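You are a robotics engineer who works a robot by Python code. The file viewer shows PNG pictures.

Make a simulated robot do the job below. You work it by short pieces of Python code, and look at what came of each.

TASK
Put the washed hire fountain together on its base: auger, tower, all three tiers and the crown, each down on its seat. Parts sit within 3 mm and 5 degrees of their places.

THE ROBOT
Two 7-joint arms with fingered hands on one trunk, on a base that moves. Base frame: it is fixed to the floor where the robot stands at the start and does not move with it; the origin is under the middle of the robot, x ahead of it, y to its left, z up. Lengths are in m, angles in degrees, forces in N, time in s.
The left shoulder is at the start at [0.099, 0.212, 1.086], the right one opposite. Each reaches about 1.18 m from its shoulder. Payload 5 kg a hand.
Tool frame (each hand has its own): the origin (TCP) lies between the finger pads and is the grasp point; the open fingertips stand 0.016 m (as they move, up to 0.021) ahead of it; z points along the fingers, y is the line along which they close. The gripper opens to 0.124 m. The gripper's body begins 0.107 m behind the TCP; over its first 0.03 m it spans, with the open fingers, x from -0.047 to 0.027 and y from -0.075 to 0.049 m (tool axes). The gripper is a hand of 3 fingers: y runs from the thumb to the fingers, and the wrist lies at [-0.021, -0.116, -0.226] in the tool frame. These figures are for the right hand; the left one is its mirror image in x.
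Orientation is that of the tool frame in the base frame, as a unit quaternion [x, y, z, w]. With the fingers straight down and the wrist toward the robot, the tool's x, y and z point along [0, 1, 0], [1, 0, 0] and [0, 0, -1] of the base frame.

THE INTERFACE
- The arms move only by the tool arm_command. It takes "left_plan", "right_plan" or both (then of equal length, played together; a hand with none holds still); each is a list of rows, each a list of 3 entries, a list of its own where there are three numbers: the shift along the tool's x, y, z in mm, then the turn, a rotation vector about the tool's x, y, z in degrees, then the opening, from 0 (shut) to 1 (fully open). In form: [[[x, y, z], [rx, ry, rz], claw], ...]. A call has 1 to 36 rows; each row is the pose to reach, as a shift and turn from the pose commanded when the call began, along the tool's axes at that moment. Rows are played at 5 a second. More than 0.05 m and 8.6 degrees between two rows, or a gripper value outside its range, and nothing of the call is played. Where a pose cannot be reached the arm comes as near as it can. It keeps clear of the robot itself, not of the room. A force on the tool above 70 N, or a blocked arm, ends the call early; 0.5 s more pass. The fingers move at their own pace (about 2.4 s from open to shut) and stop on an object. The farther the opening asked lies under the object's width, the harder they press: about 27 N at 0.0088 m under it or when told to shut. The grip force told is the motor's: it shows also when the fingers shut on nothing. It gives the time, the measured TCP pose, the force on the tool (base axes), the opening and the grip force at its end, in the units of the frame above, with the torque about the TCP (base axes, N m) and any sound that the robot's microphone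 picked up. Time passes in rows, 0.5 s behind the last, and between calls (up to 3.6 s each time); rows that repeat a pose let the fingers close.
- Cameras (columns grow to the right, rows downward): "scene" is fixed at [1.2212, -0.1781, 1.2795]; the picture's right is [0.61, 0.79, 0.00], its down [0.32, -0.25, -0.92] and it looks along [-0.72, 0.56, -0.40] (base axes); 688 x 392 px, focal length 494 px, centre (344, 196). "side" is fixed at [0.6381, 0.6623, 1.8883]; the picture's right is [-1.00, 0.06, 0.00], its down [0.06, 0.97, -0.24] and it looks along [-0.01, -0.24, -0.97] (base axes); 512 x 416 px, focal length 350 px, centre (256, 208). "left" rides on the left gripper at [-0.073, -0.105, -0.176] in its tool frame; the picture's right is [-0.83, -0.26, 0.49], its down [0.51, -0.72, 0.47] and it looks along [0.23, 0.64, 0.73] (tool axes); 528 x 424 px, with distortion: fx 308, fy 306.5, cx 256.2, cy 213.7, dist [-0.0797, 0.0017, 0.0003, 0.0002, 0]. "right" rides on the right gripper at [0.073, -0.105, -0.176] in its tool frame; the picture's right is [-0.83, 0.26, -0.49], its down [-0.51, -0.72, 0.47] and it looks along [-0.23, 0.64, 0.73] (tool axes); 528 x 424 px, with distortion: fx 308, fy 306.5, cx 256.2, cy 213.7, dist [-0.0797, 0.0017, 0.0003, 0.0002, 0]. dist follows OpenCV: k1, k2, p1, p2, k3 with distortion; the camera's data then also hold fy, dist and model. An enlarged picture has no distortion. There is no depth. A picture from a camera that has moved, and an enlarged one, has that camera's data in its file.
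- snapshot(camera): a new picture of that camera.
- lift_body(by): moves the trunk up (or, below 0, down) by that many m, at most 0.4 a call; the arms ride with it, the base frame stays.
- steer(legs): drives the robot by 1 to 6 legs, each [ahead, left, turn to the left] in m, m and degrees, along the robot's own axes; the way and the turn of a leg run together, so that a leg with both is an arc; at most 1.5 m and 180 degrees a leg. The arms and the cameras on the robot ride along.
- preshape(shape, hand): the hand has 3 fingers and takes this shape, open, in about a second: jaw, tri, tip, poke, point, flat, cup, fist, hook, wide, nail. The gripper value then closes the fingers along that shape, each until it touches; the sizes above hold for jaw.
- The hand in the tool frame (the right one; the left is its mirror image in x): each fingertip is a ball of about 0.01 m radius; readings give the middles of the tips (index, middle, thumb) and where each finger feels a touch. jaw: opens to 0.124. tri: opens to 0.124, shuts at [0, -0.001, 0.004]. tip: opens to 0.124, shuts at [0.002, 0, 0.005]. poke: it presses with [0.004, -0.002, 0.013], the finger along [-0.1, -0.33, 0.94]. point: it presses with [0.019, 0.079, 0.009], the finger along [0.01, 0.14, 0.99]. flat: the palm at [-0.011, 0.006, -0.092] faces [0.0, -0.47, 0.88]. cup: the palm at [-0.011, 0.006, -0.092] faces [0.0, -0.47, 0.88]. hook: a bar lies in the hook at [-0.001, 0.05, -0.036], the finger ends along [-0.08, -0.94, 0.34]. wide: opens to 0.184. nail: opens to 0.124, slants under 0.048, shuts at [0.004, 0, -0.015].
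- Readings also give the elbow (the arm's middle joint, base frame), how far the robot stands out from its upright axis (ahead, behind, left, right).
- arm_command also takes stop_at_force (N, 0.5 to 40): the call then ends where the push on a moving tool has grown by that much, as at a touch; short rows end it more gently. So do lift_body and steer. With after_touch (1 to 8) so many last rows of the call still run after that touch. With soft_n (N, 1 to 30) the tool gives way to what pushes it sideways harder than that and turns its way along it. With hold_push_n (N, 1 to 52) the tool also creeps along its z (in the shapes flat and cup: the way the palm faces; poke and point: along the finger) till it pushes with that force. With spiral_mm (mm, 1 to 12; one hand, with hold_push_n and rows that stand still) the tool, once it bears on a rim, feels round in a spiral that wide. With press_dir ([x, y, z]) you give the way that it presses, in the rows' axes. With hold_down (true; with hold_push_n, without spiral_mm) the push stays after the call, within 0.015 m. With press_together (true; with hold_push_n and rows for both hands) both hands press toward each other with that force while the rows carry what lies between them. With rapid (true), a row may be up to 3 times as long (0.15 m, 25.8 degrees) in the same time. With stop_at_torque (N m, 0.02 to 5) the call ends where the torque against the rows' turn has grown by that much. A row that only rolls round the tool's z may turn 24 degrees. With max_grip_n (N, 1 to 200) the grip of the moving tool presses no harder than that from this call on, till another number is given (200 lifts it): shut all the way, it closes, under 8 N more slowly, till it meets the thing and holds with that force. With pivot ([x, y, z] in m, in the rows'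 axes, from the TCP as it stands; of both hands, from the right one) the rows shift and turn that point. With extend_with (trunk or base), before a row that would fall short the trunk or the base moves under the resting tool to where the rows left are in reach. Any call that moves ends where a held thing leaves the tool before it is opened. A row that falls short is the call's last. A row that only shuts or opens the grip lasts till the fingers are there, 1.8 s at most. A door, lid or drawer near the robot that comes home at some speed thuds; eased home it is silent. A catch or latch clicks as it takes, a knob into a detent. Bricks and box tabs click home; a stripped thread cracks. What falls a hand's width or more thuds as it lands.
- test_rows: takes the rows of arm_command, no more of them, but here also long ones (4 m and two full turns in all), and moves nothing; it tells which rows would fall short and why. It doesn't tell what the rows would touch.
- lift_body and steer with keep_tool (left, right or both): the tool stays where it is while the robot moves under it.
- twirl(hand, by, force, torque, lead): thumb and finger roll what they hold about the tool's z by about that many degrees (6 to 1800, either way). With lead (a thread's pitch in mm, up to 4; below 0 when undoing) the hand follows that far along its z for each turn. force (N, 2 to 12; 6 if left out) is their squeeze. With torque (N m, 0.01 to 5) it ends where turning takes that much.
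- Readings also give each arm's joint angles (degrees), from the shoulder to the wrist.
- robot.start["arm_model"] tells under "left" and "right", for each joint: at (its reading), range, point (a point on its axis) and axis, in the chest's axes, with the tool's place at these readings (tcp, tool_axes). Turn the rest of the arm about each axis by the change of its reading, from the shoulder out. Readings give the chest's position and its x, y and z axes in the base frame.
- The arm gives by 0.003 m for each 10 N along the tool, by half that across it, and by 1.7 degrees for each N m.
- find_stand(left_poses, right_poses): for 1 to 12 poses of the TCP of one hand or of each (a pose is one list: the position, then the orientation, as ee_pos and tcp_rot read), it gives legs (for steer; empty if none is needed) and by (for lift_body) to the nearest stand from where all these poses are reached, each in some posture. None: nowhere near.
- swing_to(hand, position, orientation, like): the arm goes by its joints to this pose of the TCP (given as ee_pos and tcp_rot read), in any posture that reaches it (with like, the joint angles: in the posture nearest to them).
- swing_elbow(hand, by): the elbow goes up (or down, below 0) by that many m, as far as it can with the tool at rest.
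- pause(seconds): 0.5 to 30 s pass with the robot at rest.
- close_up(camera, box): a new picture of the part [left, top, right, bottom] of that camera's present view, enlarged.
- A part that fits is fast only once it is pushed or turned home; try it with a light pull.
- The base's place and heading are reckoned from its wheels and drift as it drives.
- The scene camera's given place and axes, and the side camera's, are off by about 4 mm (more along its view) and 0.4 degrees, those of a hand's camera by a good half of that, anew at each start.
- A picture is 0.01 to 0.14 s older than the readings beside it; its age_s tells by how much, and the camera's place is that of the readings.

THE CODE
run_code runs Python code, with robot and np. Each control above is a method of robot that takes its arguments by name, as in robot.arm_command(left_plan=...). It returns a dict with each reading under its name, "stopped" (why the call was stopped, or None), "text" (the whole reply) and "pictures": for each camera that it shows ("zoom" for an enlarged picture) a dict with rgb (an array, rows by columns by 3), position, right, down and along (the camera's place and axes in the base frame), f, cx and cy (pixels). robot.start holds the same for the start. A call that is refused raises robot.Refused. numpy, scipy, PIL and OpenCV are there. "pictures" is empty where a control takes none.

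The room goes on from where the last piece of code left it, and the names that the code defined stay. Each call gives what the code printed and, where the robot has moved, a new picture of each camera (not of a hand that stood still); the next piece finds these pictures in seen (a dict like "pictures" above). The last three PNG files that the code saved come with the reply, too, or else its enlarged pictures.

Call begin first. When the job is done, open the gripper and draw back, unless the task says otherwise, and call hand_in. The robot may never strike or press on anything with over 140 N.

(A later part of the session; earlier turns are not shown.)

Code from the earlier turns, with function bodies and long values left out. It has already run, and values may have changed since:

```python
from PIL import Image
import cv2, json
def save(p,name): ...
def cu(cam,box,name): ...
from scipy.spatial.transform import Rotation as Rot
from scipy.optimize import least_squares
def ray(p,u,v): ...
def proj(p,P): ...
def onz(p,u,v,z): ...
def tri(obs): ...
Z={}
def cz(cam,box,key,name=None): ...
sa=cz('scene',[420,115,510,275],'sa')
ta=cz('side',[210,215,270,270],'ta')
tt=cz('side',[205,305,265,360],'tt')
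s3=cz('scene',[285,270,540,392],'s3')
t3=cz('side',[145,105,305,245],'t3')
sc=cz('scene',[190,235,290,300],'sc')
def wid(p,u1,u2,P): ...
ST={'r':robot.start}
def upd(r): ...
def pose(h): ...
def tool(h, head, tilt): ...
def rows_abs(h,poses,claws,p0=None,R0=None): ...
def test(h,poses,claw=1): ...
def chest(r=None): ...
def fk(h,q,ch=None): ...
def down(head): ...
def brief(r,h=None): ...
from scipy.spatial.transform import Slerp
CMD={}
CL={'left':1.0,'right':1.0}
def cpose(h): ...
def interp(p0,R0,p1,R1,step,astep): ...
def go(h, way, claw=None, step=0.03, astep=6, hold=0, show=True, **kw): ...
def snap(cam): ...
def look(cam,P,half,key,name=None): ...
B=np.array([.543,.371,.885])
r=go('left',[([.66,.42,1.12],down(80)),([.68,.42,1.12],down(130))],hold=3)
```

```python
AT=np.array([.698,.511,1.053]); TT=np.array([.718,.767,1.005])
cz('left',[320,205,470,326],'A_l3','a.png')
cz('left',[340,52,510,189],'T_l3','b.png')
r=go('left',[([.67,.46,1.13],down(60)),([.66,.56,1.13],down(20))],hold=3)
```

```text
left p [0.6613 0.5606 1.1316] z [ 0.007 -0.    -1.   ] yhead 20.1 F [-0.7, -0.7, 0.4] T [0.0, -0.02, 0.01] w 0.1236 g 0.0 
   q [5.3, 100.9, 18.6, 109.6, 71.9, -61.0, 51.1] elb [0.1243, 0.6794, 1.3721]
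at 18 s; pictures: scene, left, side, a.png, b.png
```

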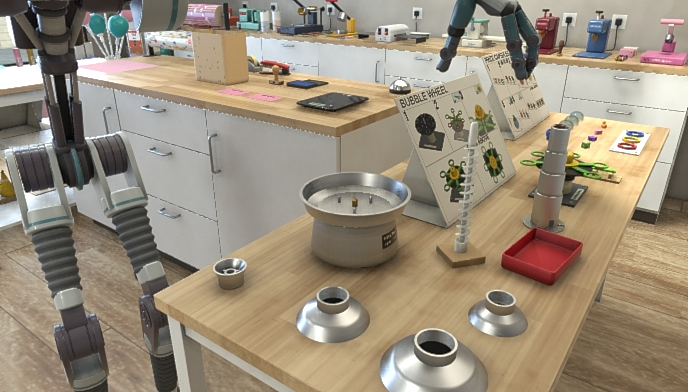

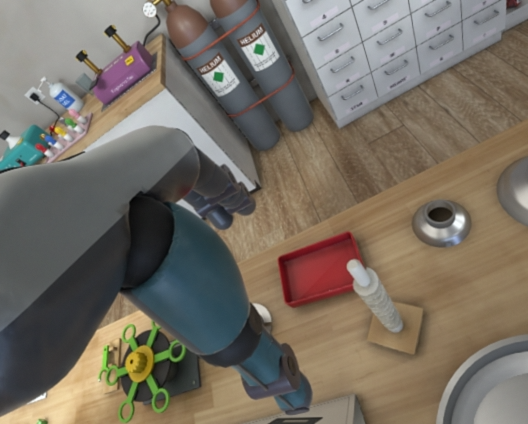

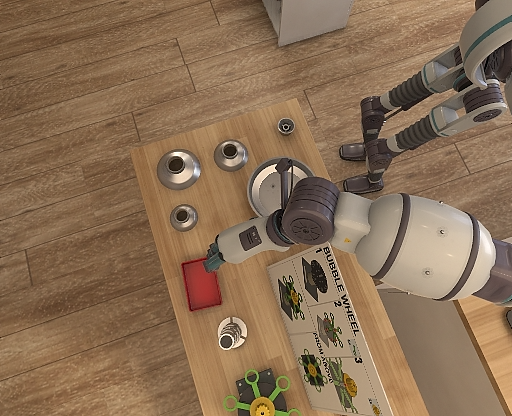

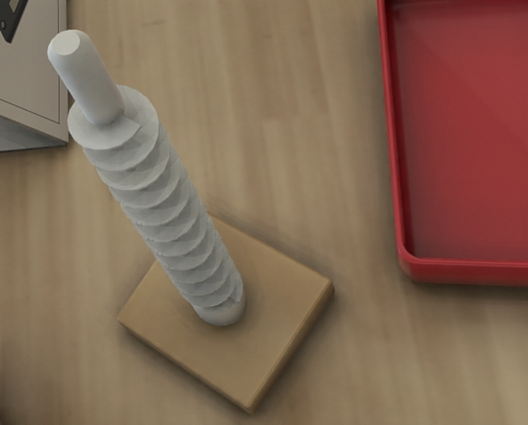

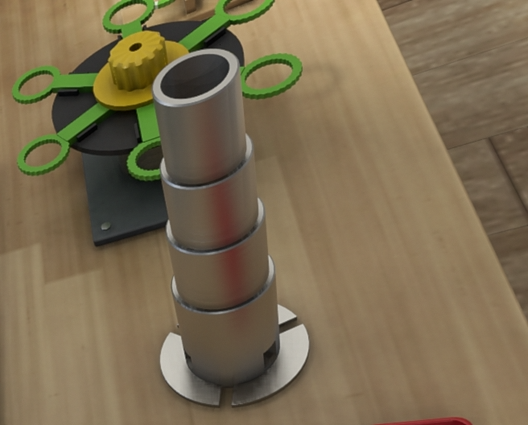

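```python
cz('left',[315,245,455,358],'A_l4','a.png')
r=go('left',[([.70,.80,1.14],down(20))],hold=3)
look('left',[.718,.767,.90],75,'T_l5','b.png')
look('scene',[.718,.767,.895],110,'T_scene','c.png')
```

```text
left p [0.7    0.7996 1.1438] z [ 0.007 -0.    -1.   ] yhead 20.1 F [-0.6, 0.3, -0.1] T [-0.03, 0.03, 0.02] w 0.1236 g 0.1 
   q [-5.7, 104.7, 21.8, 74.4, 96.4, -49.6, 13.7] elb [0.1534, 0.6713, 1.3862]
at 20 s; pictures: scene, left, side, a.png, b.png, c.png
```

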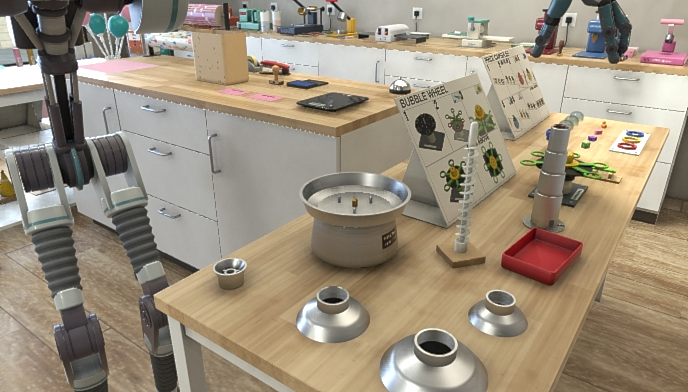

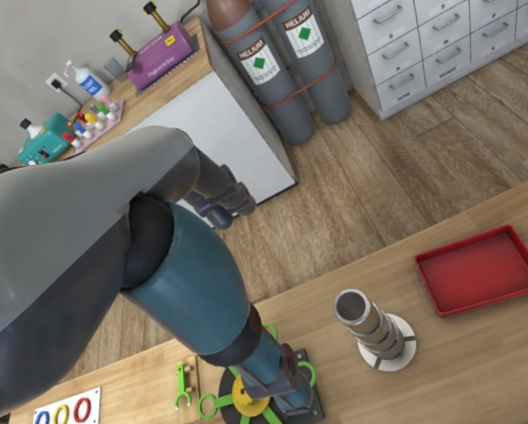

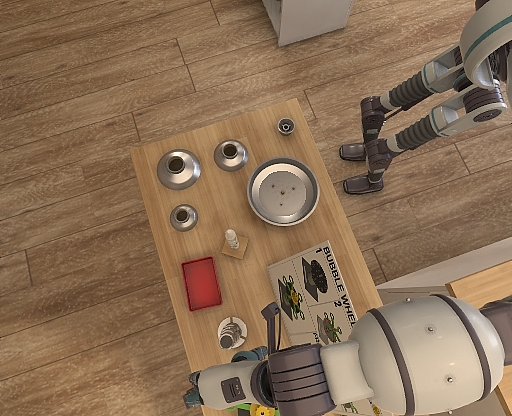

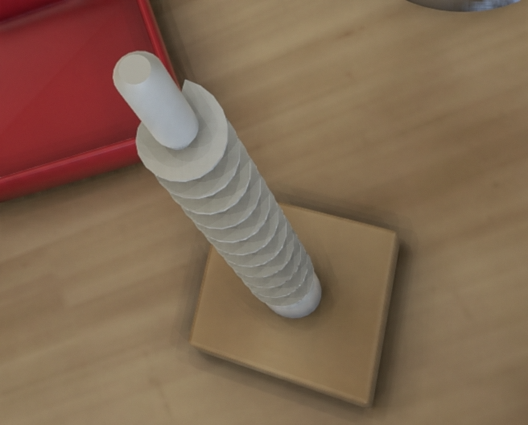

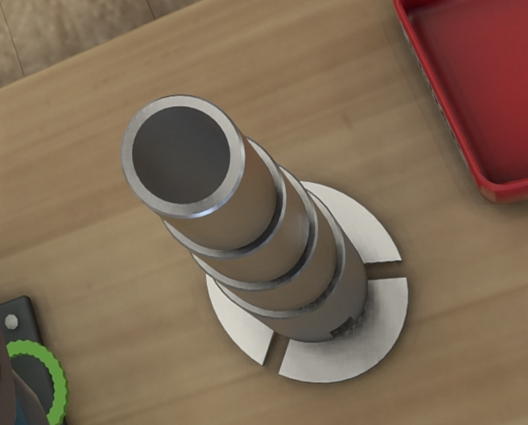

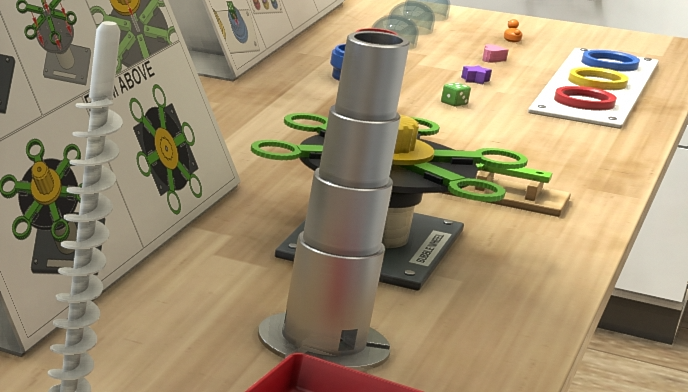

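```python
Z.update(sa=sa,ta=ta,tt=tt,s3=s3,t3=t3,sc=sc)
PT={'peg':[.5432,.3709,.8916],'pA':[.5096,.3594,.89],'pB':[.5496,.4062,.89],'pC':[.5707,.3484,.89],'at':list(AT),'tt':list(TT)}
OBS=[]
def add(cam,key,name,u,v,s=1.0): OBS.append((cam,key,name,u,v,s))
def auto(cam,key,uvs,names,s=1.0):
    for u,v in uvs:
        d=[np.linalg.norm(proj(Z[key],PT[n])[0]-[u,v]) for n in names]; add(cam,key,names[int(np.argmin(d))],u,v,s)
bn=['peg','pA','pB','pC']
auto('scene','B_scene',[(355.5,177),(261.5,158),(452,161.5),(352,230)],bn)
auto('side','B_side',[(262,201),(328,173.5),(253,271),(202,159)],bn)
auto('left','B_l1',[(258.5,219),(324,118.5),(138,205),(324,347)],bn)
auto('left','B_l2',[(255,216.5),(206.5,96),(390,245),(188,327)],bn)
for c,k,u,v in [('scene','sa',368,19),('side','ta',172,124),('left','A_l3',66,43),('left','A_l4',133,68),('scene','T_scene',108,24)]: add(c,k,'at',u,v)
for c,k,u,v in [('scene','sa',580,30),('side','tt',190,278),('left','T_l3',196,75),('left','T_l5',181,155),('scene','T_scene',378,38)]: add(c,k,'tt',u,v)
PT['s1']=list(onz(tt,228,92,.785)); PT['s2']=list(onz(tt,336.5,254.5,.785)); PT['s3']=list(onz(Z['T_l3'],300,321,.785))
auto('side','tt',[(228,92),(336.5,254.5)],['s1','s2','s3'])
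auto('left','T_l5',[(404,270),(271,369)],['s1','s2','s3'])
auto('left','T_l3',[(226,405),(300,321)],['s1','s2','s3'])
add('scene','T_scene','s3',390,346,2)
for i,(u,v) in enumerate([(115,286),(271,337),(322,178)]): PT['k%d'%i]=list(onz(ta,u,v,.798))
PT['k3']=[.7174,.4651,.798]; kn=['k0','k1','k2','k3']
auto('side','ta',[(115,286),(271,337),(322,178)],kn,2)
auto('left','A_l3',[(119,319),(249,408),(333,284)],kn,2)
auto('left','A_l4',[(191,343),(370,404),(397,232)],kn,2)
auto('scene','sa',[(313,363),(394,347),(274,319)],kn,2)
CAMS=['scene','side','left','right']; CE={c:np.zeros(6) for c in CAMS}
def fix(p,cam,e=None,w=None):
    e=CE[cam] if e is None else e
    M=np.c_[p['right'],p['down'],p['along']]
    M=Rot.from_matrix(M).as_matrix()
    pos=np.array(p['position'])+M@e[:3]; M=M@Rot.from_rotvec(e[3:]).as_matrix()
    if w is not None: pos=pos+w[:3]; M=Rot.from_rotvec(w[3:]).as_matrix()@M
    q=dict(p); q.update(position=pos,right=M[:,0],down=M[:,1],along=M[:,2]); return q
def BA():
    names=list(PT); keys=sorted({o[1] for o in OBS if o[0] in('left','right')})
    x0=np.r_[np.concatenate([CE[c] for c in CAMS]),np.concatenate([PT[n] for n in names]),np.zeros(6*len(keys))]
    def res(x):
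        E={c:x[6*i:6*i+6] for i,c in enumerate(CAMS)}; X=dict(zip(names,x[24:24+3*len(names)].reshape(-1,3)))
        W=dict(zip(keys,x[24+3*len(names):].reshape(-1,6)))
        out=[]
        for c,k,n,u,v,s in OBS: out+=list((proj(fix(Z[k],c,E[c],W.get(k)),X[n])[0]-[u,v])/(1.2*s))
        for c in CAMS:
            k=1 if c in('scene','side') else .6
            out+=list(E[c]/np.array([.003,.003,.006,.005,.005,.005])/k)
        for k in keys: out+=list(W[k]/np.array([.0005]*3+[.0015]*3))
        for n in names: out+=list((X[n]-np.array(PT[n]))/.2)
        return np.array(out)
    s=least_squares(res,x0,x_scale=.001); x=s.x
    for i,c in enumerate(CAMS): CE[c]=x[6*i:6*i+6]; print(c,CE[c][:3]*1000,np.degrees(CE[c][3:]))
    cov=np.linalg.inv(s.jac.T@s.jac); sd=np.sqrt(np.diag(cov))
    for i,n in enumerate(names): PT[n]=x[24+3*i:27+3*i]; print(n,PT[n],sd[24+3*i:27+3*i]*1000)
    rr=s.fun[:2*len(OBS)].reshape(-1,2); print('rms',np.sqrt((rr**2).mean()),[(o[1],o[2],r_.round(1)) for o,r_ in zip(OBS,rr) if np.abs(r_).max()>2])
BA()
```

```text
scene [0.4123 0.0766 2.8163] [-0.2172 -0.2383  0.0337]
side [-1.7402  1.395  -1.8446] [-0.1368  0.013  -0.2847]
left [-0.0464 -1.2637  2.8717] [ 0.1924  0.0217 -0.079 ]
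right [-0. -0.  0.] [-0.  0. -0.]
peg [0.5425 0.371  0.8875] [0.8205 0.6847 2.5383]
pA [0.5089 0.3585 0.8858] [0.8994 0.719  2.5911]
pB [0.5489 0.4061 0.8856] [0.8155 0.6838 2.5448]
pC [0.5701 0.3475 0.8858] [0.77   0.6795 2.4943]
at [0.6969 0.5115 1.0486] [0.5601 0.5192 2.1797]
tt [0.7154 0.7696 0.999 ] [0.714  0.9157 2.6236]
s1 [0.7165 0.7266 0.7793] [0.8057 1.0075 3.8926]
s2 [0.6758 0.7889 0.7891] [ 1.1273  1.8011 10.6248]
s3 [0.7513 0.7911 0.7815] [1.1766 2.8833 4.0766]
k0 [0.7401 0.5309 0.7916] [0.9025 0.9558 3.3006]
k1 [0.6764 0.5558 0.7913] [1.1078 0.971  5.4871]
k2 [0.6518 0.4913 0.7919] [0.887  0.8361 3.2979]
k3 [0.7155 0.4671 0.7914] [0.9037 0.9561 3.276 ]
rms 0.36850356222334374 []
at 20 s; pictures: none, as the robot has not moved
```

```python
def P_(key,cam): return fix(Z[key],cam)
def ang(a,b): return np.degrees(np.arctan2(b[1]-a[1],b[0]-a[0]))
for key,cs in (('B_l1',[(247,214),(264,207),(270,224),(254,231)]),('B_l2',[(255,205),(268,214),(257,229),(244,219)])):
    c=[onz(P_(key,'left'),u,v,.8875) for u,v in cs]; print([round(ang(c[i],c[(i+1)%4])%90,1) for i in range(4)],[round(np.linalg.norm(c[i]-c[(i+1)%4]),4) for i in range(4)])
print('pins',[ (round(ang(PT['peg'],PT[n]),1),round(np.linalg.norm((PT[n]-PT['peg'])[:2]),4)) for n in('pA','pB','pC')])
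print('slots',[ (round(ang(PT['tt'],PT[n]),1),round(np.linalg.norm((PT[n]-PT['tt'])[:2]),4)) for n in('s1','s2','s3')])
r=go('left',[([.697,.5115,1.14],down(20)),([.697,.5115,1.10],down(20))],hold=2)
for sh in ('tri','tip','jaw'):
    r=upd(robot.preshape(shape=sh,hand='left')); print(sh,r['left_fingertips'],r['left_grip_width'])
    for c in (0.45,0.12):
        r=go('left',[(None,None)],claw=c,hold=3,show=False); print('  ',c,r['left_fingertips'],r['left_grip_width'])
    look('scene',[.697,.5115,1.12],80,'tmp',sh+'.png')
```

```text
[np.float64(18.3), np.float64(11.3), np.float64(19.6), np.float64(15.0)] [np.float64(0.0054), np.float64(0.0049), np.float64(0.0051), np.float64(0.005)]
[np.float64(26.0), np.float64(16.8), np.float64(23.5), np.float64(15.1)] [np.float64(0.0042), np.float64(0.0052), np.float64(0.0043), np.float64(0.0051)]
pins [(np.float64(-159.7), np.float64(0.0359)), (np.float64(79.7), np.float64(0.0357)), (np.float64(-40.4), np.float64(0.0362))]
slots [(np.float64(-88.5), np.float64(0.043)), (np.float64(154.0), np.float64(0.0441)), (np.float64(30.9), np.float64(0.0418))]
left p [0.6976 0.5108 1.1025] z [ 0.007 -0.    -1.   ] yhead 20.1 F [0.2, 0.4, -0.6] T [-0.01, 0.01, 0.0] w 0.1236 g 0.1 
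   q [-6.1, 112.1, 20.2, 109.3, 71.2, -51.7, 62.9] elb [0.1798, 0.6491, 1.4386]
tri [[-0.0122, 0.0708, 0.0044], [0.0127, 0.0709, 0.0057], [0.0006, -0.0712, 0.002]] 0.1219
   0.45 [[-0.0115, 0.0372, 0.005], [0.0117, 0.038, 0.0051], [0.0002, -0.0381, 0.0037]] 0.0556
   0.12 [[-0.0119, 0.0174, 0.0053], [0.0121, 0.0169, 0.0045], [0.0002, -0.0184, 0.0035]] 0.0139
tip [[-0.0024, 0.0671, 0.005], [0.0127, -0.0067, -0.0524], [0.0005, -0.0712, 0.002]] 0.1125
   0.45 [[0.0001, 0.0364, 0.0051], [0.0133, -0.004, -0.0571], [-0.0005, -0.0388, 0.004]] 0.0557
   0.12 [[-0.0024, 0.0169, 0.0051], [0.0133, -0.004, -0.0571], [0.0003, -0.0176, 0.0045]] 0.0118
jaw [[-0.008, 0.067, 0.0059], [0.0151, 0.067, 0.0044], [-0.0003, -0.0718, 0.002]] 0.1139
   0.45 [[-0.0078, 0.0371, 0.0052], [0.015, 0.038, 0.0033], [0.0003, -0.0383, 0.0032]] 0.0555
   0.12 [[-0.0092, 0.0172, 0.0051], [0.0153, 0.0169, 0.0051], [-0.0001, -0.0178, 0.0039]] 0.0121
at 39 s; pictures: scene, left, side, tri.png, tip.png, jaw.png
```

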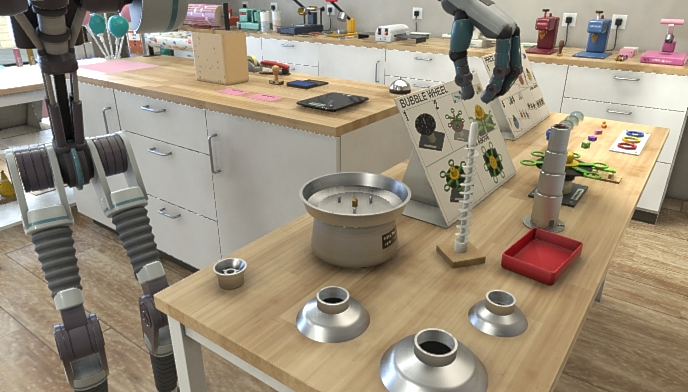

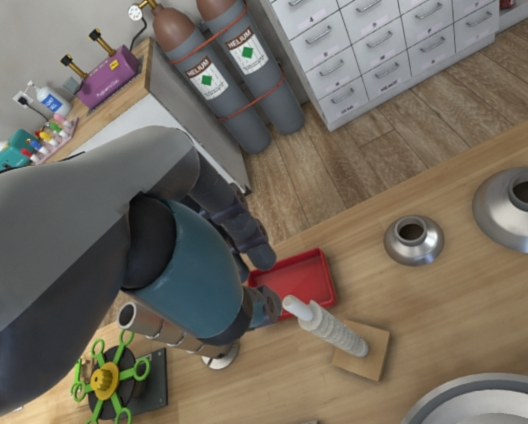

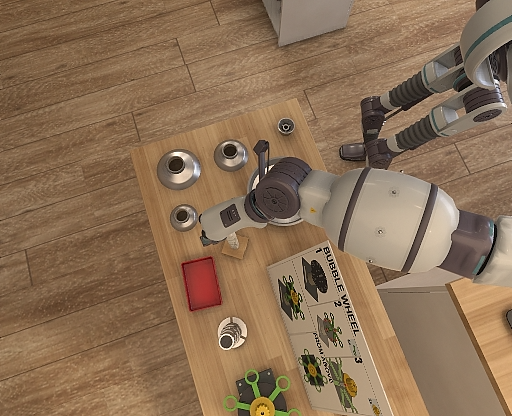

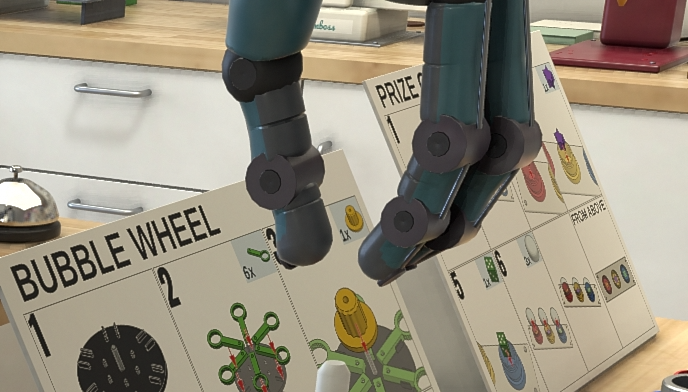

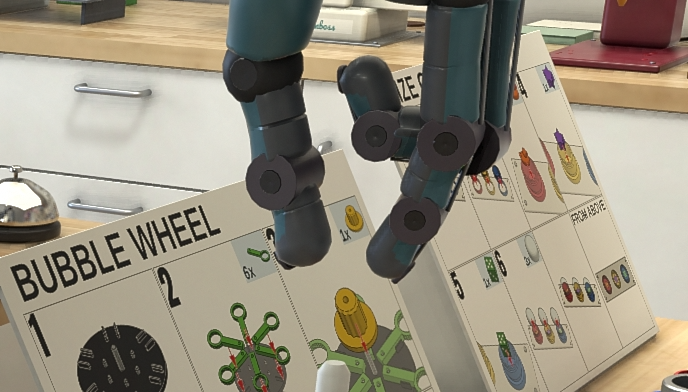

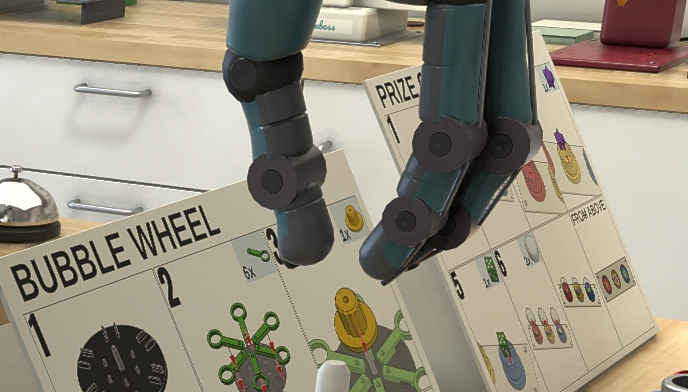

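```python
def cpose(h): return pose(h)
r=upd(robot.preshape(shape='tri',hand='left'))
r=go('left',[(None,None)],claw=0.35,hold=4,show=False)
Rg=down(20); pg=np.array([.6969,.5115,1.030])-Rg.apply([0,.0025,0])
r=go('left',[(pg+[0,0,.05],Rg)],hold=3)
r=go('left',[(pg,Rg)],step=.01,hold=3,stop_at_force=6)
print(r['left_fingertips'])
look('scene',pg,57,'tmp','a.png'); look('left',pg,100,'tmp','b.png')
```

```text
left p [0.6932 0.5131 1.0795] z [ 0.003  0.008 -1.   ] yhead 19.7 F [0.3, -0.3, 0.2] T [0.02, 0.0, -0.01] w 0.0433 g 0.1 
   q [-7.6, 111.7, 19.5, 109.8, 69.1, -50.5, 63.9] elb [0.1867, 0.652, 1.434]
left p [0.6938 0.5093 1.03  ] z [-0.001 -0.002 -1.   ] yhead 20.1 F [-0.2, 0.6, 0.5] T [0.03, 0.01, -0.02] w 0.0433 g 0.1 
   q [-13.4, 112.4, 19.6, 109.6, 64.2, -47.0, 69.3] elb [0.2008, 0.651, 1.4224]
[[-0.0124, 0.0313, 0.0054], [0.0114, 0.0313, 0.0045], [-0.0006, -0.0315, 0.0039]]
at 47 s; pictures: scene, left, side, a.png, b.png
```

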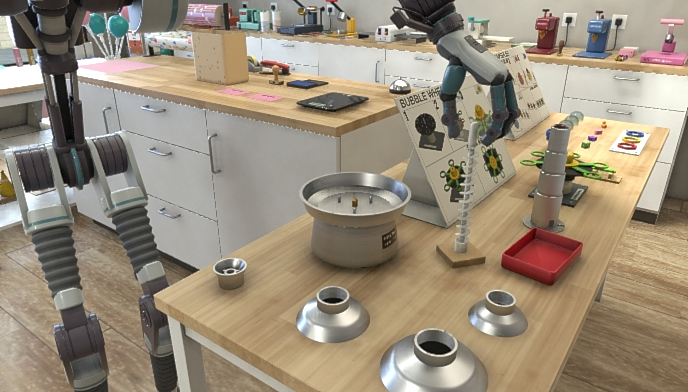

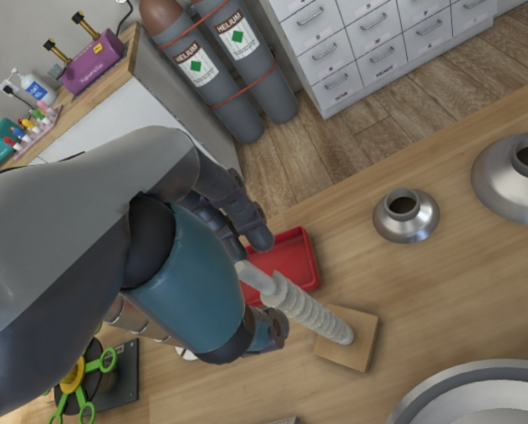

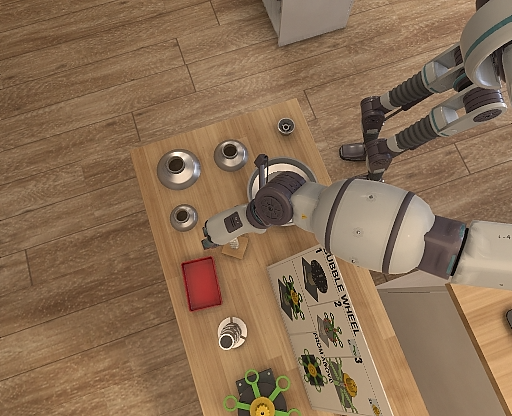

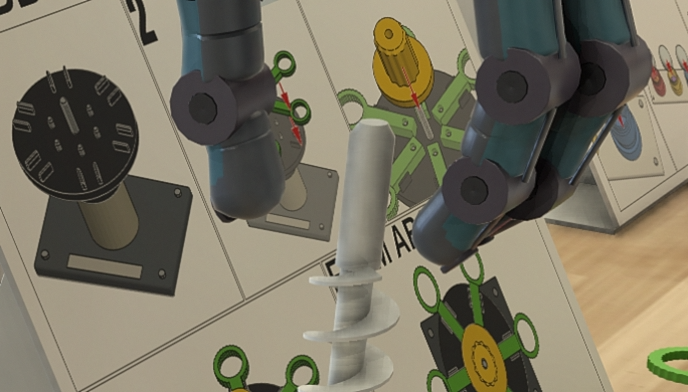

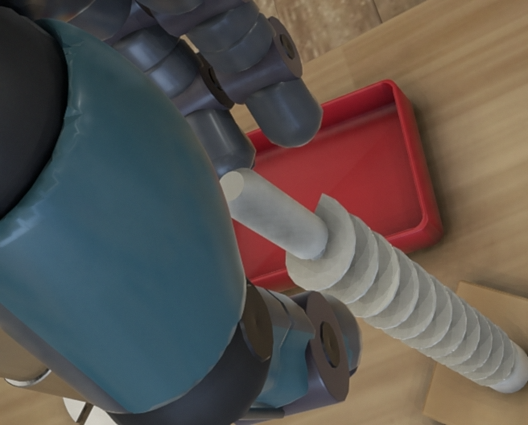

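```python
def tips(h):
    p,R=pose(h); return p+R.apply(np.array(ST['r'][h+'_fingertips']))
def overlay(p,pts,name,circles=(),scale=1):
    im=np.ascontiguousarray(np.array(p['rgb']).astype(np.uint8))
    if scale!=1: im=cv2.resize(im,None,fx=scale,fy=scale,interpolation=cv2.INTER_CUBIC)
    f=lambda uv:(uv+.5)*scale-.5
    for P in pts:
        u,v=f(proj(p,P)[0]); cv2.drawMarker(im,(int(round(u)),int(round(v))),(255,0,0),cv2.MARKER_CROSS,9,1)
    for c in circles:
        uv=f(proj(p,c))
        for u,v in uv: cv2.circle(im,(int(round(u*8)),int(round(v*8))),5,(0,255,0),-1,cv2.LINE_AA,3)
    Image.fromarray(im).save(name)
def circ(c,r,n=(0,0,1),k=40):
    n=np.array(n,float);n/=np.linalg.norm(n); a=np.cross(n,[1,.1,0]);a/=np.linalg.norm(a);b=np.cross(n,a)
    t=np.linspace(0,2*np.pi,k,endpoint=False)[:,None]; return np.array(c)+r*(np.cos(t)*a+np.sin(t)*b)
ps=fix(look('scene',pg,57,'tmp'),'scene'); pl=fix(look('left',pg,100,'tmp2'),'left')
X,e=tri([(ps,373,123),(pl,232,186)]); p,R=pose('left'); print(X,e,R.inv().apply(X-p))
overlay(ps,[PT['at']],'a.png',[circ(t,.01,t-ps['position']) for t in tips('left')])
overlay(pl,[PT['at']],'b.png',[circ(t,.01,t-pl['position']) for t in tips('left')])
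```

```text
[0.6974 0.51   1.0484] [0.001, 0.001] [-0.0006  0.0036 -0.0184]
at 47 s; pictures: a.png, b.png
```

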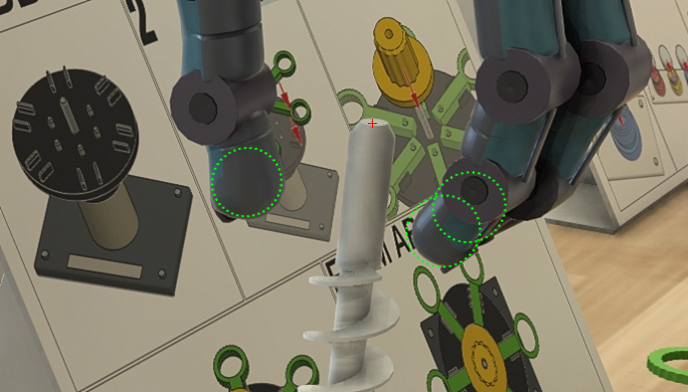

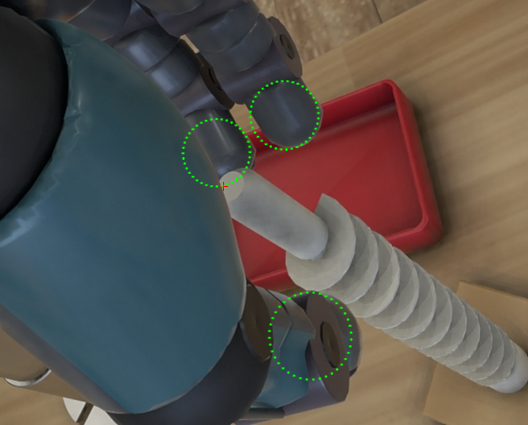

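```python
def rel(h,rows,**kw):
    r=upd(robot.arm_command(**{h+'_plan':rows},**kw)); CL[h]=rows[-1][2]; return r
def extra(r): print([l for l in r['text'].split('\n') if not l.startswith(('left_ee','left_tcp','left_force','left_ft','left_grip_w','left_grasp','left_shape','left_joint','left_elbow','left_fingertips','right_ee','right_tcp','right_force','right_ft','right_grip_w','right_grasp','right_shape','right_joint','right_elbow','right_fingertips','chest','stands','robot x','trunk'))])
r=upd(robot.pause(seconds=2)); print(r['text'])
r=rel('left',[[[0,0.5,0],[0,0,0],0.15]]*3+[[[0,0.5,0],[0,0,0],0.0]]*8,max_grip_n=12)
brief(r,'left'); extra(r); print(r['left_fingertips'])
look('scene',pg,57,'tmp','a.png'); look('left',pg,100,'tmp','b.png')
```

```text
clock: 48.6
left_ee_pos: [0.6938, 0.5094, 1.03]
left_tcp_rot: [0.573, 0.82, -0.001, 0.0]
left_force: [0.0, 0.6, 0.3]
left_mean force: [-0.2, -0.09, 0.1]
left_ft_torque: [-0.02, 0.02, 0.02]
left_grip_width: 0.0433
left_grasp_force: 0.1
left_shape: tri
left_fingertips: [[-0.0124, 0.0313, 0.0054], [0.0114, 0.0313, 0.0045], [-0.0006, -0.0315, 0.0039]]
left_joint angles: [-13.4, 112.3, 19.6, 109.6, 64.2, -47.0, 69.3]
left_elbow: [0.2008, 0.651, 1.4224]
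right_ee_pos: [0.689, 0.0765, 1.3549]
right_tcp_rot: [0.707, 0.707, -0.001, -0.001]
right_force: [-0.2, -0.7, -0.5]
right_mean force: [0.03, -0.11, -0.06]
right_ft_torque: [0.01, 0.0, -0.04]
right_grip_width: 0.1237
right_grasp_force: 0.0
right_shape: jaw
right_fingertips: [[0.0087, 0.0712, 0.0038], [-0.016, 0.0725, 0.0054], [0.0004, -0.0724, 0.0017]]
right_joint angles: [132.8, 22.0, -77.7, 99.4, -104.6, 98.0, -105.4]
right_elbow: [0.4873, -0.3585, 1.4473]
trunk travel left (down, up): [-0.475, 0.088]
robot x, y, heading: [0.0047, -0.0022, -0.1]
stands out: [0.785, 0.26, 0.741, 0.437]
chest position: [0.041, 0.0004, 1.2941]
chest axes: [[0.922, 0.0, -0.3873], [0.0, 1.0, 0.0], [0.3873, 0.0, 0.922]]
left p [0.695  0.5095 1.0296] z [-0.001 -0.002 -1.   ] yhead 20.1 F [1.4, 0.3, 0.3] T [-0.03, -0.03, 0.0] w 0.0055 g 8.4 
   q [-13.7, 112.5, 19.7, 109.4, 64.3, -46.8, 69.3] elb [0.2024, 0.6488, 1.4226]
['clock: 52.4', 'left_mean force: [0.16, -0.04, 0.09]', 'left_touch: [[-0.0056, 0.0038, 0.0053], [0.0063, 0.0061, 0.0041], [-0.0001, -0.0044, 0.003]]', 'right_mean force: [0.05, 0.15, -0.12]', "left joints allow a turn about the tool's z of: [210.0, -140.0]"]
[[-0.0119, 0.0089, 0.0046], [0.0144, 0.0101, 0.0046], [-0.0002, -0.0139, 0.0032]]
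at 52 s; pictures: scene, left, side, a.png, b.png
```

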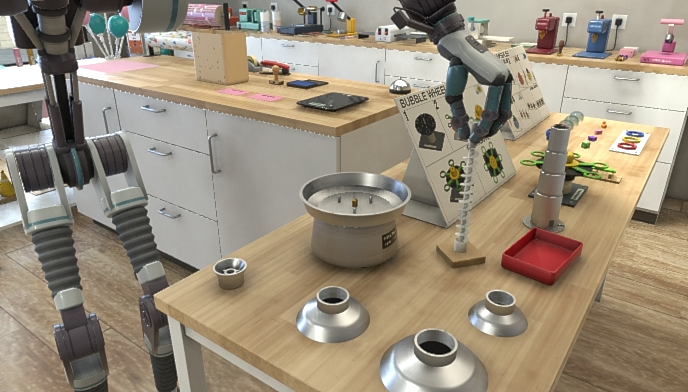

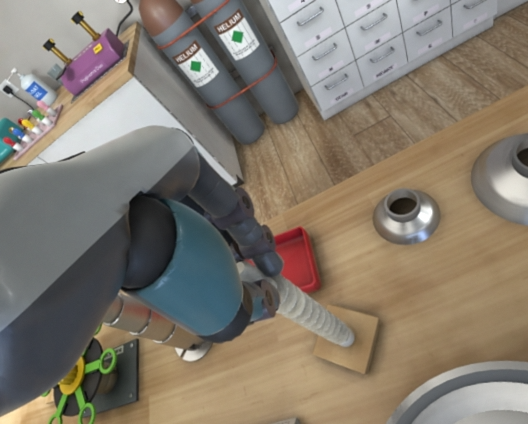

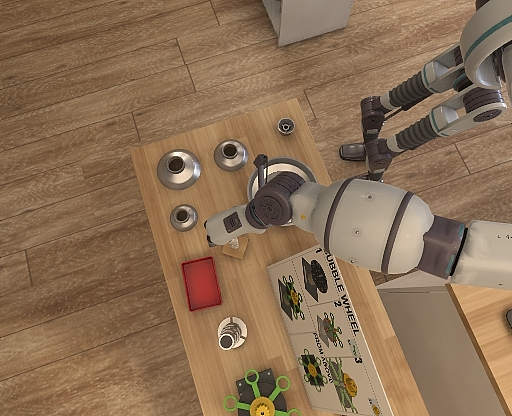

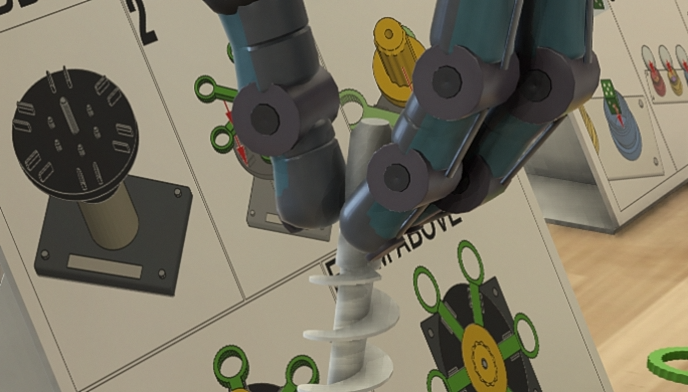

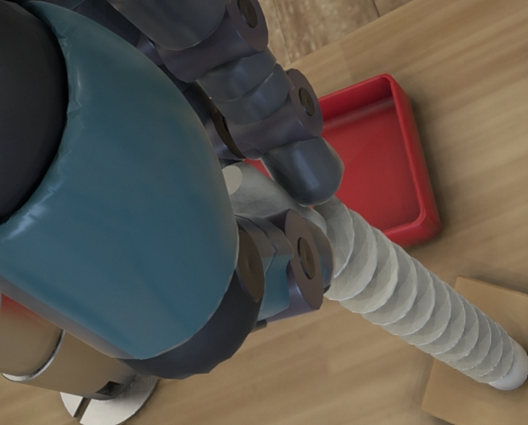

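```python
def shift(h,d,n=None,step=0.004,hold=2,yaw=0,**kw):
    p,R=pose(h); d=np.array(d,float)
    n=n or max(1,int(np.ceil(max(np.linalg.norm(d)/step,abs(yaw)/4)-1e-9)))
    rows=[[list(map(float,R.inv().apply(d*k/n)*1000)),list(map(float,R.inv().apply([0,0,yaw*k/n]))),CL[h]] for k in range(1,n+1)]
    return rel(h,rows+[rows[-1]]*hold,**kw)
def st(r,h): brief(r,h); extra(r); print(r[h+'_fingertips'])
r=shift('left',[0,0,.008],step=.002,hold=4); st(r,'left')
look('scene',[.697,.511,.81],57,'tmp','a.png')
```

```text
left p [0.6965 0.5083 1.0363] z [-0.001 -0.002 -1.   ] yhead 20.1 F [-0.1, -0.6, -0.8] T [-0.01, -0.02, 0.0] w 0.0055 g 8.8 
   q [-12.8, 112.5, 19.7, 109.4, 65.3, -47.4, 68.5] elb [0.1986, 0.6483, 1.4241]
['clock: 54.1', 'left_mean force: [-0.21, -0.39, -0.68]', 'left_touch: [[-0.0047, 0.0031, 0.005], [0.0058, 0.0055, 0.0038], [-0.0002, -0.0044, 0.0028]]', 'right_mean force: [-0.29, 0.06, -0.26]', "left joints allow a turn about the tool's z of: [210.0, -140.0]"]
[[-0.0119, 0.0089, 0.0046], [0.0144, 0.0101, 0.0046], [-0.0002, -0.0139, 0.0032]]
at 54 s; pictures: scene, left, side, a.png
```

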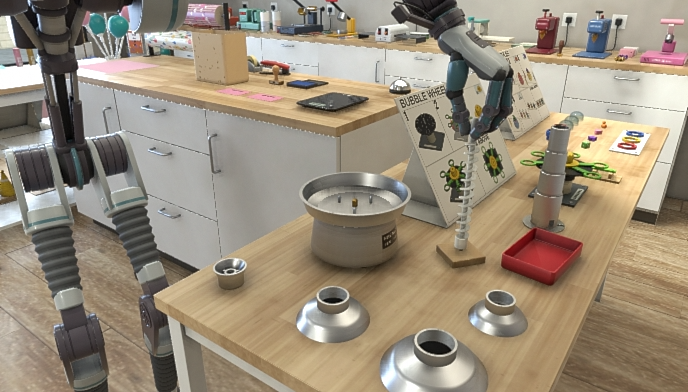

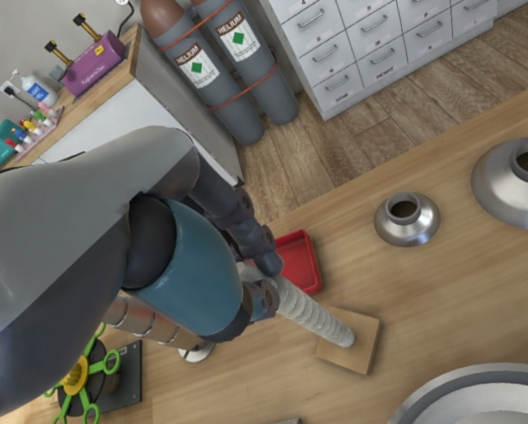

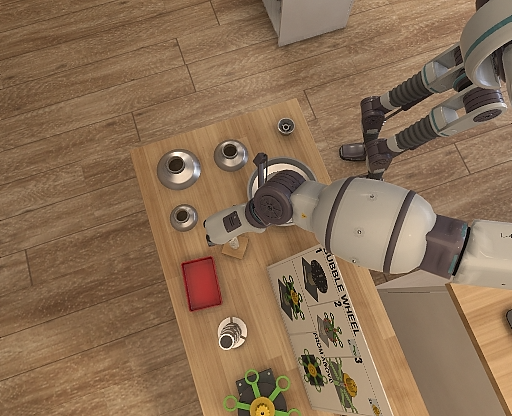

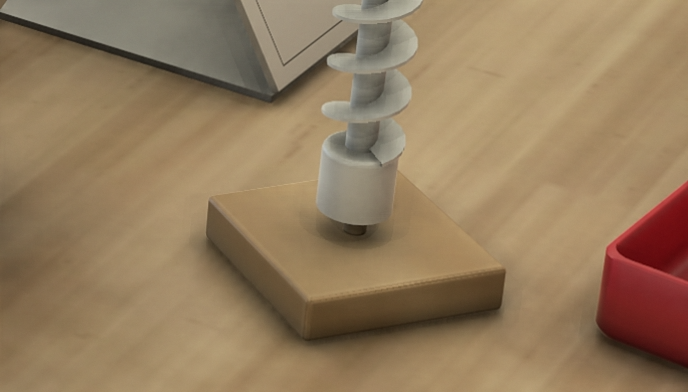

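```python
r=shift('left',[0,0,.022],step=.003,hold=1)
r=shift('left',[0,0,.125],step=.0125,hold=3); st(r,'left')
def cam_pose(h,cpos,target,roll=0):
    # tool pose that puts the hand camera at cpos, looking at target; roll = picture roll
    sgn=1 if h=='right' else -1
    c=np.array([.073*sgn,-.105,-.176]); M=Rot.from_matrix(np.c_[[-.83,.26*sgn,-.49*sgn],[-.51*sgn,-.72,.47],[-.23*sgn,.64,.73]]).as_matrix()
    a=np.array(target)-cpos;a/=np.linalg.norm(a); rr=np.cross(a,[0,0,1]);rr/=np.linalg.norm(rr);d=np.cross(a,rr)
    W=np.c_[rr,d,a]@Rot.from_euler('z',roll,degrees=True).as_matrix()
    R=Rot.from_matrix(W@M.T); return cpos-R.apply(c),R
# candidate observer poses: right hand side-on, camera on top
pr=snap('right')
for head,tilt,pp in [(70,60,(.50,.15,1.02)),(80,70,(.48,.15,1.0)),(90,70,(.45,.15,1.0)),(90,70,(.40,.17,1.0))]:
    R=tool('right',head,tilt); p=np.array(pp)
    cp=p+R.apply([.073,-.105,-.176]); M=R.as_matrix()@np.c_[[-.83,.26,-.49],[-.51,-.72,.47],[-.23,.64,.73]]
    q=dict(pr);q.update(position=cp,right=M[:,0],down=M[:,1],along=M[:,2])
    print(head,tilt,cp,proj(q,[PT['peg'],PT['peg']+[0,0,.25]]).ravel(),test('right',[([.6,0.05,1.2],R),(p,R)]).split('\n')[0])
look('scene',[.697,.511,1.05],130,'tmp','a.png')
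```

```text
left p [0.6964 0.5085 1.1847] z [-0.001 -0.002 -1.   ] yhead 20.1 F [-0.5, -0.2, -0.3] T [-0.01, 0.01, 0.01] w 0.0052 g 8.4 
   q [-0.4, 113.4, 22.8, 107.3, 80.0, -58.0, 56.0] elb [0.1723, 0.6458, 1.4623]
['clock: 58.8', 'left_mean force: [0.33, 0.02, -0.51]', 'left_touch: [[-0.0052, 0.0042, 0.0037], [0.0064, 0.006, 0.0041], [0.0005, -0.0044, 0.0021]]', 'right_mean force: [0.11, -0.22, 0.28]', "left joints allow a turn about the tool's z of: [200.0, -150.0]"]
[[-0.012, 0.0085, 0.005], [0.0144, 0.0101, 0.0046], [0.0013, -0.0128, 0.0031]]
70 60 [0.3617 0.077  1.1712] [152.7877 365.3625 -38.5719 242.3238] right hand would fall short: row 2 (row 2: joint 4, 5 at its end (1 is at the shoulder); short by 0.146 m and 0.0 degrees; another posture of the arm reaches the last pose; with extend_with the robot looks for a place from which the rows are in reach)
80 70 [0.3522 0.0299 1.1288] [188.4835 329.5951  18.0557 214.4465] right hand would fall short: row 2 (row 2: the arm would meet the robot's body; short by 0.03 m and 0.0 degrees; another posture of the arm reaches the last pose; with extend_with the robot looks for a place from which the rows are in reach)
90 70 [0.345  0.0096 1.1288] [209.5426 286.0116  62.5179 169.4715] every row is in reach
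90 70 [0.295  0.0296 1.1288] [229.2166 256.8456  94.8559 137.5487] right hand would fall short: row 2 (row 2: joint 4, 5 at its end (1 is at the shoulder); short by 0.088 m and 0.0 degrees; another posture of the arm reaches the last pose; with extend_with the robot looks for a place from which the rows are in reach)
at 59 s; pictures: scene, left, side, a.png
```

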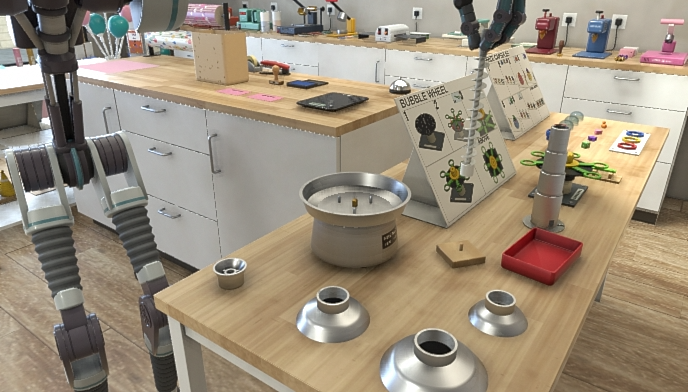

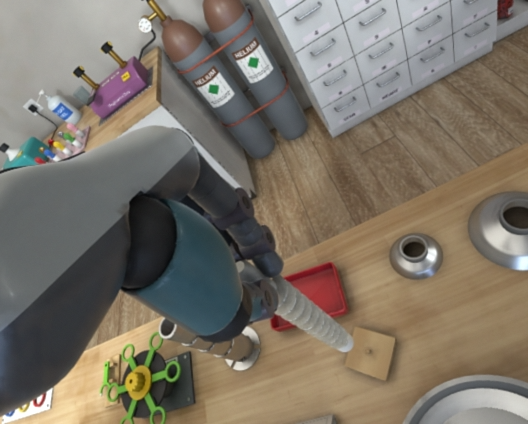

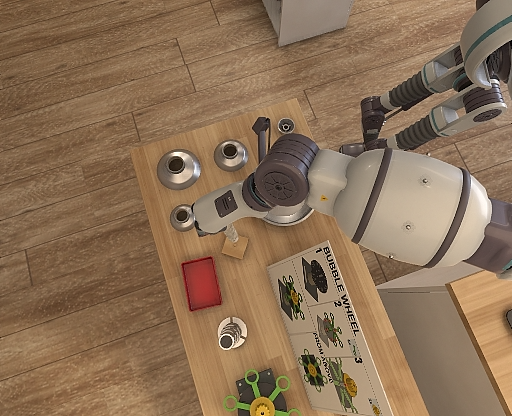

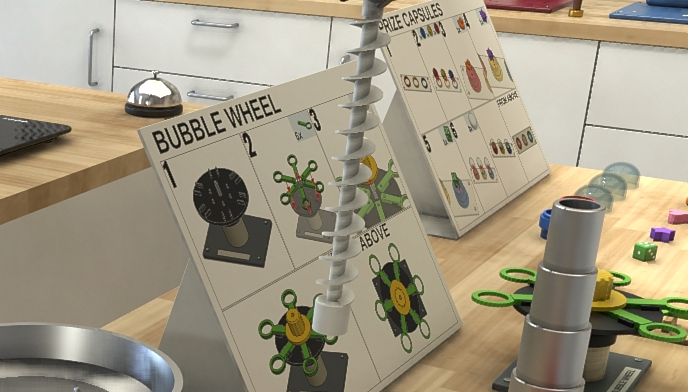

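```python
Ro=tool('right',90,70)
r=go('right',[([.6,0.05,1.2],Ro),([.45,.15,1.0],Ro)],hold=2)
r=go('left',[([.541,.369,1.185],None)],step=.015,hold=2)
r=shift('left',[0,0,-.035],step=.007,hold=3); st(r,'left')
H=PT['peg']+[0,0,.02]
look('scene',H,57,'h_s','a.png'); look('right',H,50,'h_r','b.png'); look('left',H,50,'h_l','c.png')
```

```text
right p [0.4525 0.1505 1.0005] z [ 0.     0.94  -0.341] yhead 0.0 F [-0.1, -0.3, 0.2] T [-0.01, 0.03, -0.03] w 0.1237 g 0.1 
   q [27.7, 25.2, -42.6, 139.8, -164.0, 49.3, -93.6] elb [0.1231, -0.3938, 0.8449]
left p [0.5418 0.3696 1.1864] z [-0.006 -0.008 -1.   ] yhead 20.2 F [0.6, -1.0, -1.3] T [-0.02, 0.0, -0.01] w 0.0048 g 9.1 
   q [15.1, 107.5, 19.9, 136.0, 74.9, -74.1, 76.2] elb [0.1143, 0.6636, 1.4338]
left p [0.5417 0.3704 1.1515] z [-0.006 -0.005 -1.   ] yhead 20.2 F [-0.1, -0.6, 0.1] T [0.0, -0.02, 0.0] w 0.0048 g 8.2 
   q [12.4, 106.5, 18.0, 137.2, 70.1, -72.4, 78.5] elb [0.1195, 0.6685, 1.4237]
['clock: 68.9', 'left_mean force: [-0.39, -0.18, -0.4]', 'left_touch: [[-0.0059, 0.0044, 0.0041], [0.0058, 0.0055, 0.0046], [0.0004, -0.0042, 0.003]]', 'right_mean force: [-0.18, -0.11, -0.06]', "left joints allow a turn about the tool's z of: [240.0, -110.0]"]
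[[-0.012, 0.0085, 0.005], [0.0134, 0.0076, 0.0046], [-0.0008, -0.0123, 0.0026]]
at 69 s; pictures: scene, right, left, side, a.png, b.png, c.png
```

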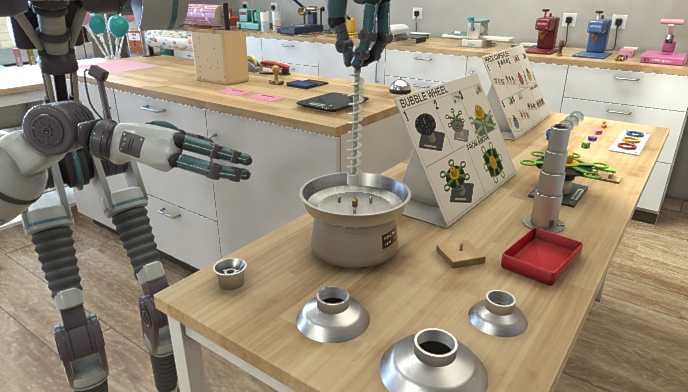

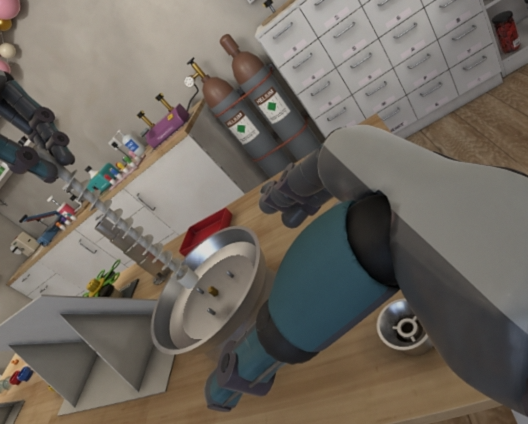

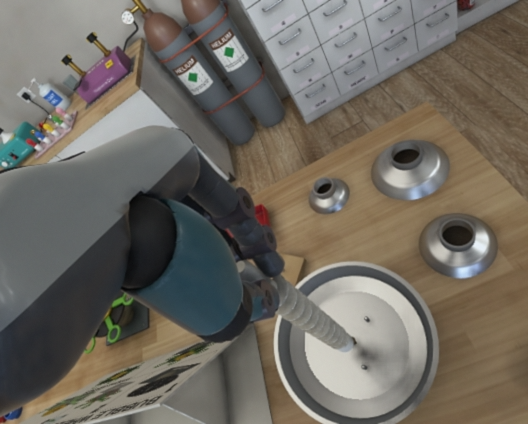

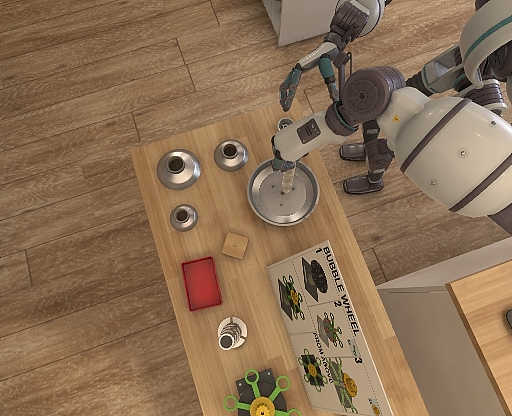

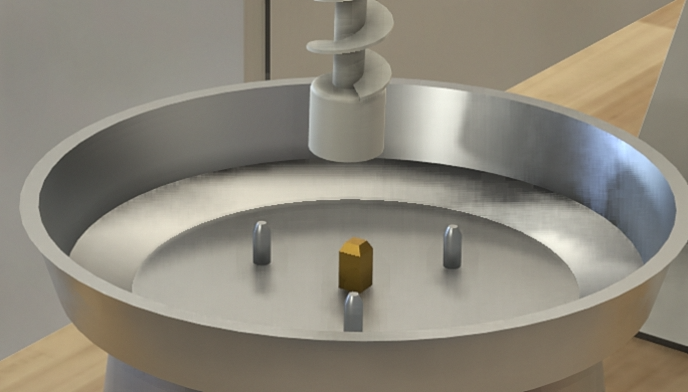

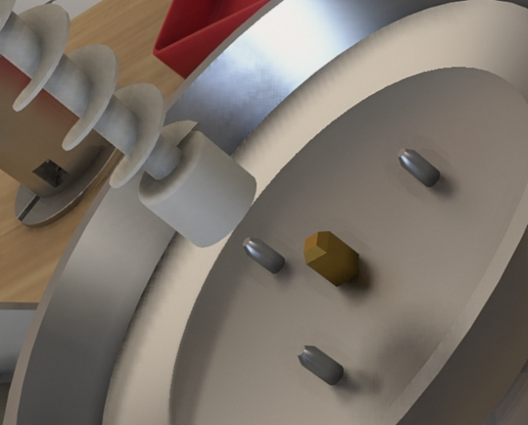

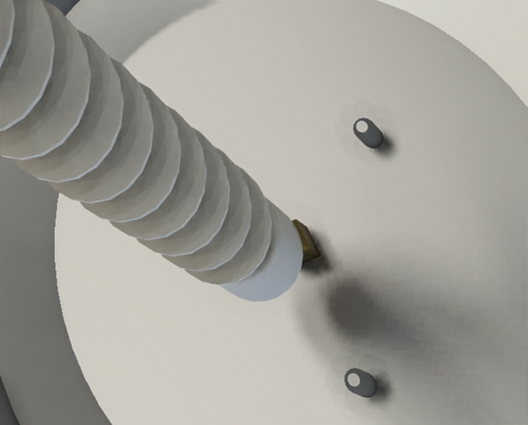

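```python
auto('right','h_r',[(313,241),(404,154),(247,243),(303,353)],bn,1.5)
auto('left','h_l',[(362,126.5),(354,380)],bn)
BA()
def fitcirc(obs,x0,r=None,n=(0,0,1),z=None):
    # obs: list of (cam dict, [pixels on the circle])
    def res(x):
        c=x[:3].copy(); 
        if z is not None: c[2]=z
        rr=x[3] if r is None else r; out=[]
        for p,uvs in obs:
            C=proj(p,circ(c,rr,n,720))
            for uv in uvs:
                d=np.linalg.norm(C-uv,axis=1); i=int(np.argmin(d)); t=C[(i+1)%720]-C[i-1]; t/=np.linalg.norm(t)
                w=np.array(uv)-C[i]; out.append(w[0]*t[1]-w[1]*t[0])
        return np.r_[out,(x-np.array(x0))*20]
    s=least_squares(res,np.array(x0,float),x_scale=.001,diff_step=1e-4)
    return s.x,np.abs(s.fun).max()
def reg(p,obs):
    # small turn of the camera so that known points land on their pixels
    def mk(w):
        M=Rot.from_rotvec(w).as_matrix(); q=dict(p); q.update(right=M@p['right'],down=M@p['down'],along=M@p['along']); return q
    s=least_squares(lambda w:np.r_[np.concatenate([proj(mk(w),P)[0]-uv for P,uv in obs]),w/.004],np.zeros(3),x_scale=.001)
    return mk(s.x)
def regb(key,cam,uvs):
    p=P_(key,cam); ob=[]
    for uv in uvs:
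        n=bn[int(np.argmin([np.linalg.norm(proj(p,PT[n])[0]-uv) for n in bn]))]; ob.append((PT[n],np.array(uv,float)))
    return reg(p,ob)
ps=regb('h_s','scene',[(355.5,240),(261.5,221.5),(452,225),(352,293)]); pr=regb('h_r','right',[(313,241),(404,154),(247,243),(303,353)]); pl=regb('h_l','left',[(362,126.5),(354,380)])
x,e=fitcirc([(ps,[(308.5,146),(320,157),(346,162),(372,158),(383,148)]),(pr,[(196,245),(212,245),(237,225),(253,200),(255,181)]),(pl,[(302,255),(292,285),(260,301),(235,294)])],[.54,.37,.912,.012])
print(x,e,'offset',x[:3]-PT['peg'])
for p,n in((ps,'a.png'),(pr,'b.png'),(pl,'c.png')): overlay(p,[PT['peg'],x[:3]],n,[circ(x[:3],x[3])])
```

```text
scene [0.3033 0.1832 1.0789] [-0.2137 -0.267  -0.0024]
side [-1.6604  1.3098 -3.1734] [-0.1294  0.0266 -0.2945]
left [-0.4613 -1.3694  1.8178] [ 0.188  -0.0088 -0.0832]
right [-0.0289  0.6549  1.2376] [-0.0467  0.0288 -0.0077]
peg [0.5422 0.3706 0.8875] [0.6985 0.6179 1.8707]
pA [0.5083 0.3581 0.8854] [0.7343 0.6342 1.8923]
pB [0.5484 0.4059 0.8856] [0.6997 0.6334 1.887 ]
pC [0.5697 0.3472 0.8856] [0.6631 0.5901 1.8441]
at [0.6967 0.5115 1.0489] [0.5361 0.5091 1.7312]
tt [0.7152 0.7698 0.9993] [0.6946 0.8722 2.1712]
s1 [0.7163 0.7268 0.7792] [0.7851 0.9726 3.4019]
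s2 [0.6754 0.7891 0.7895] [ 1.093   1.7438 10.2575]
s3 [0.7511 0.7914 0.7815] [1.1685 2.866  3.6472]
k0 [0.7399 0.5309 0.7914] [0.8901 0.9484 2.794 ]
k1 [0.676  0.5558 0.7915] [1.0772 0.9579 5.2019]
k2 [0.6515 0.4912 0.7917] [0.845  0.8203 2.74  ]
k3 [0.7153 0.467  0.7912] [0.8896 0.9458 2.7519]
rms 0.3973387163874055 []
[0.5351 0.3719 0.9177 0.012 ] 2.2668071353873023 offset [-0.007   0.0014  0.0302]
at 69 s; pictures: a.png, b.png, c.png
```

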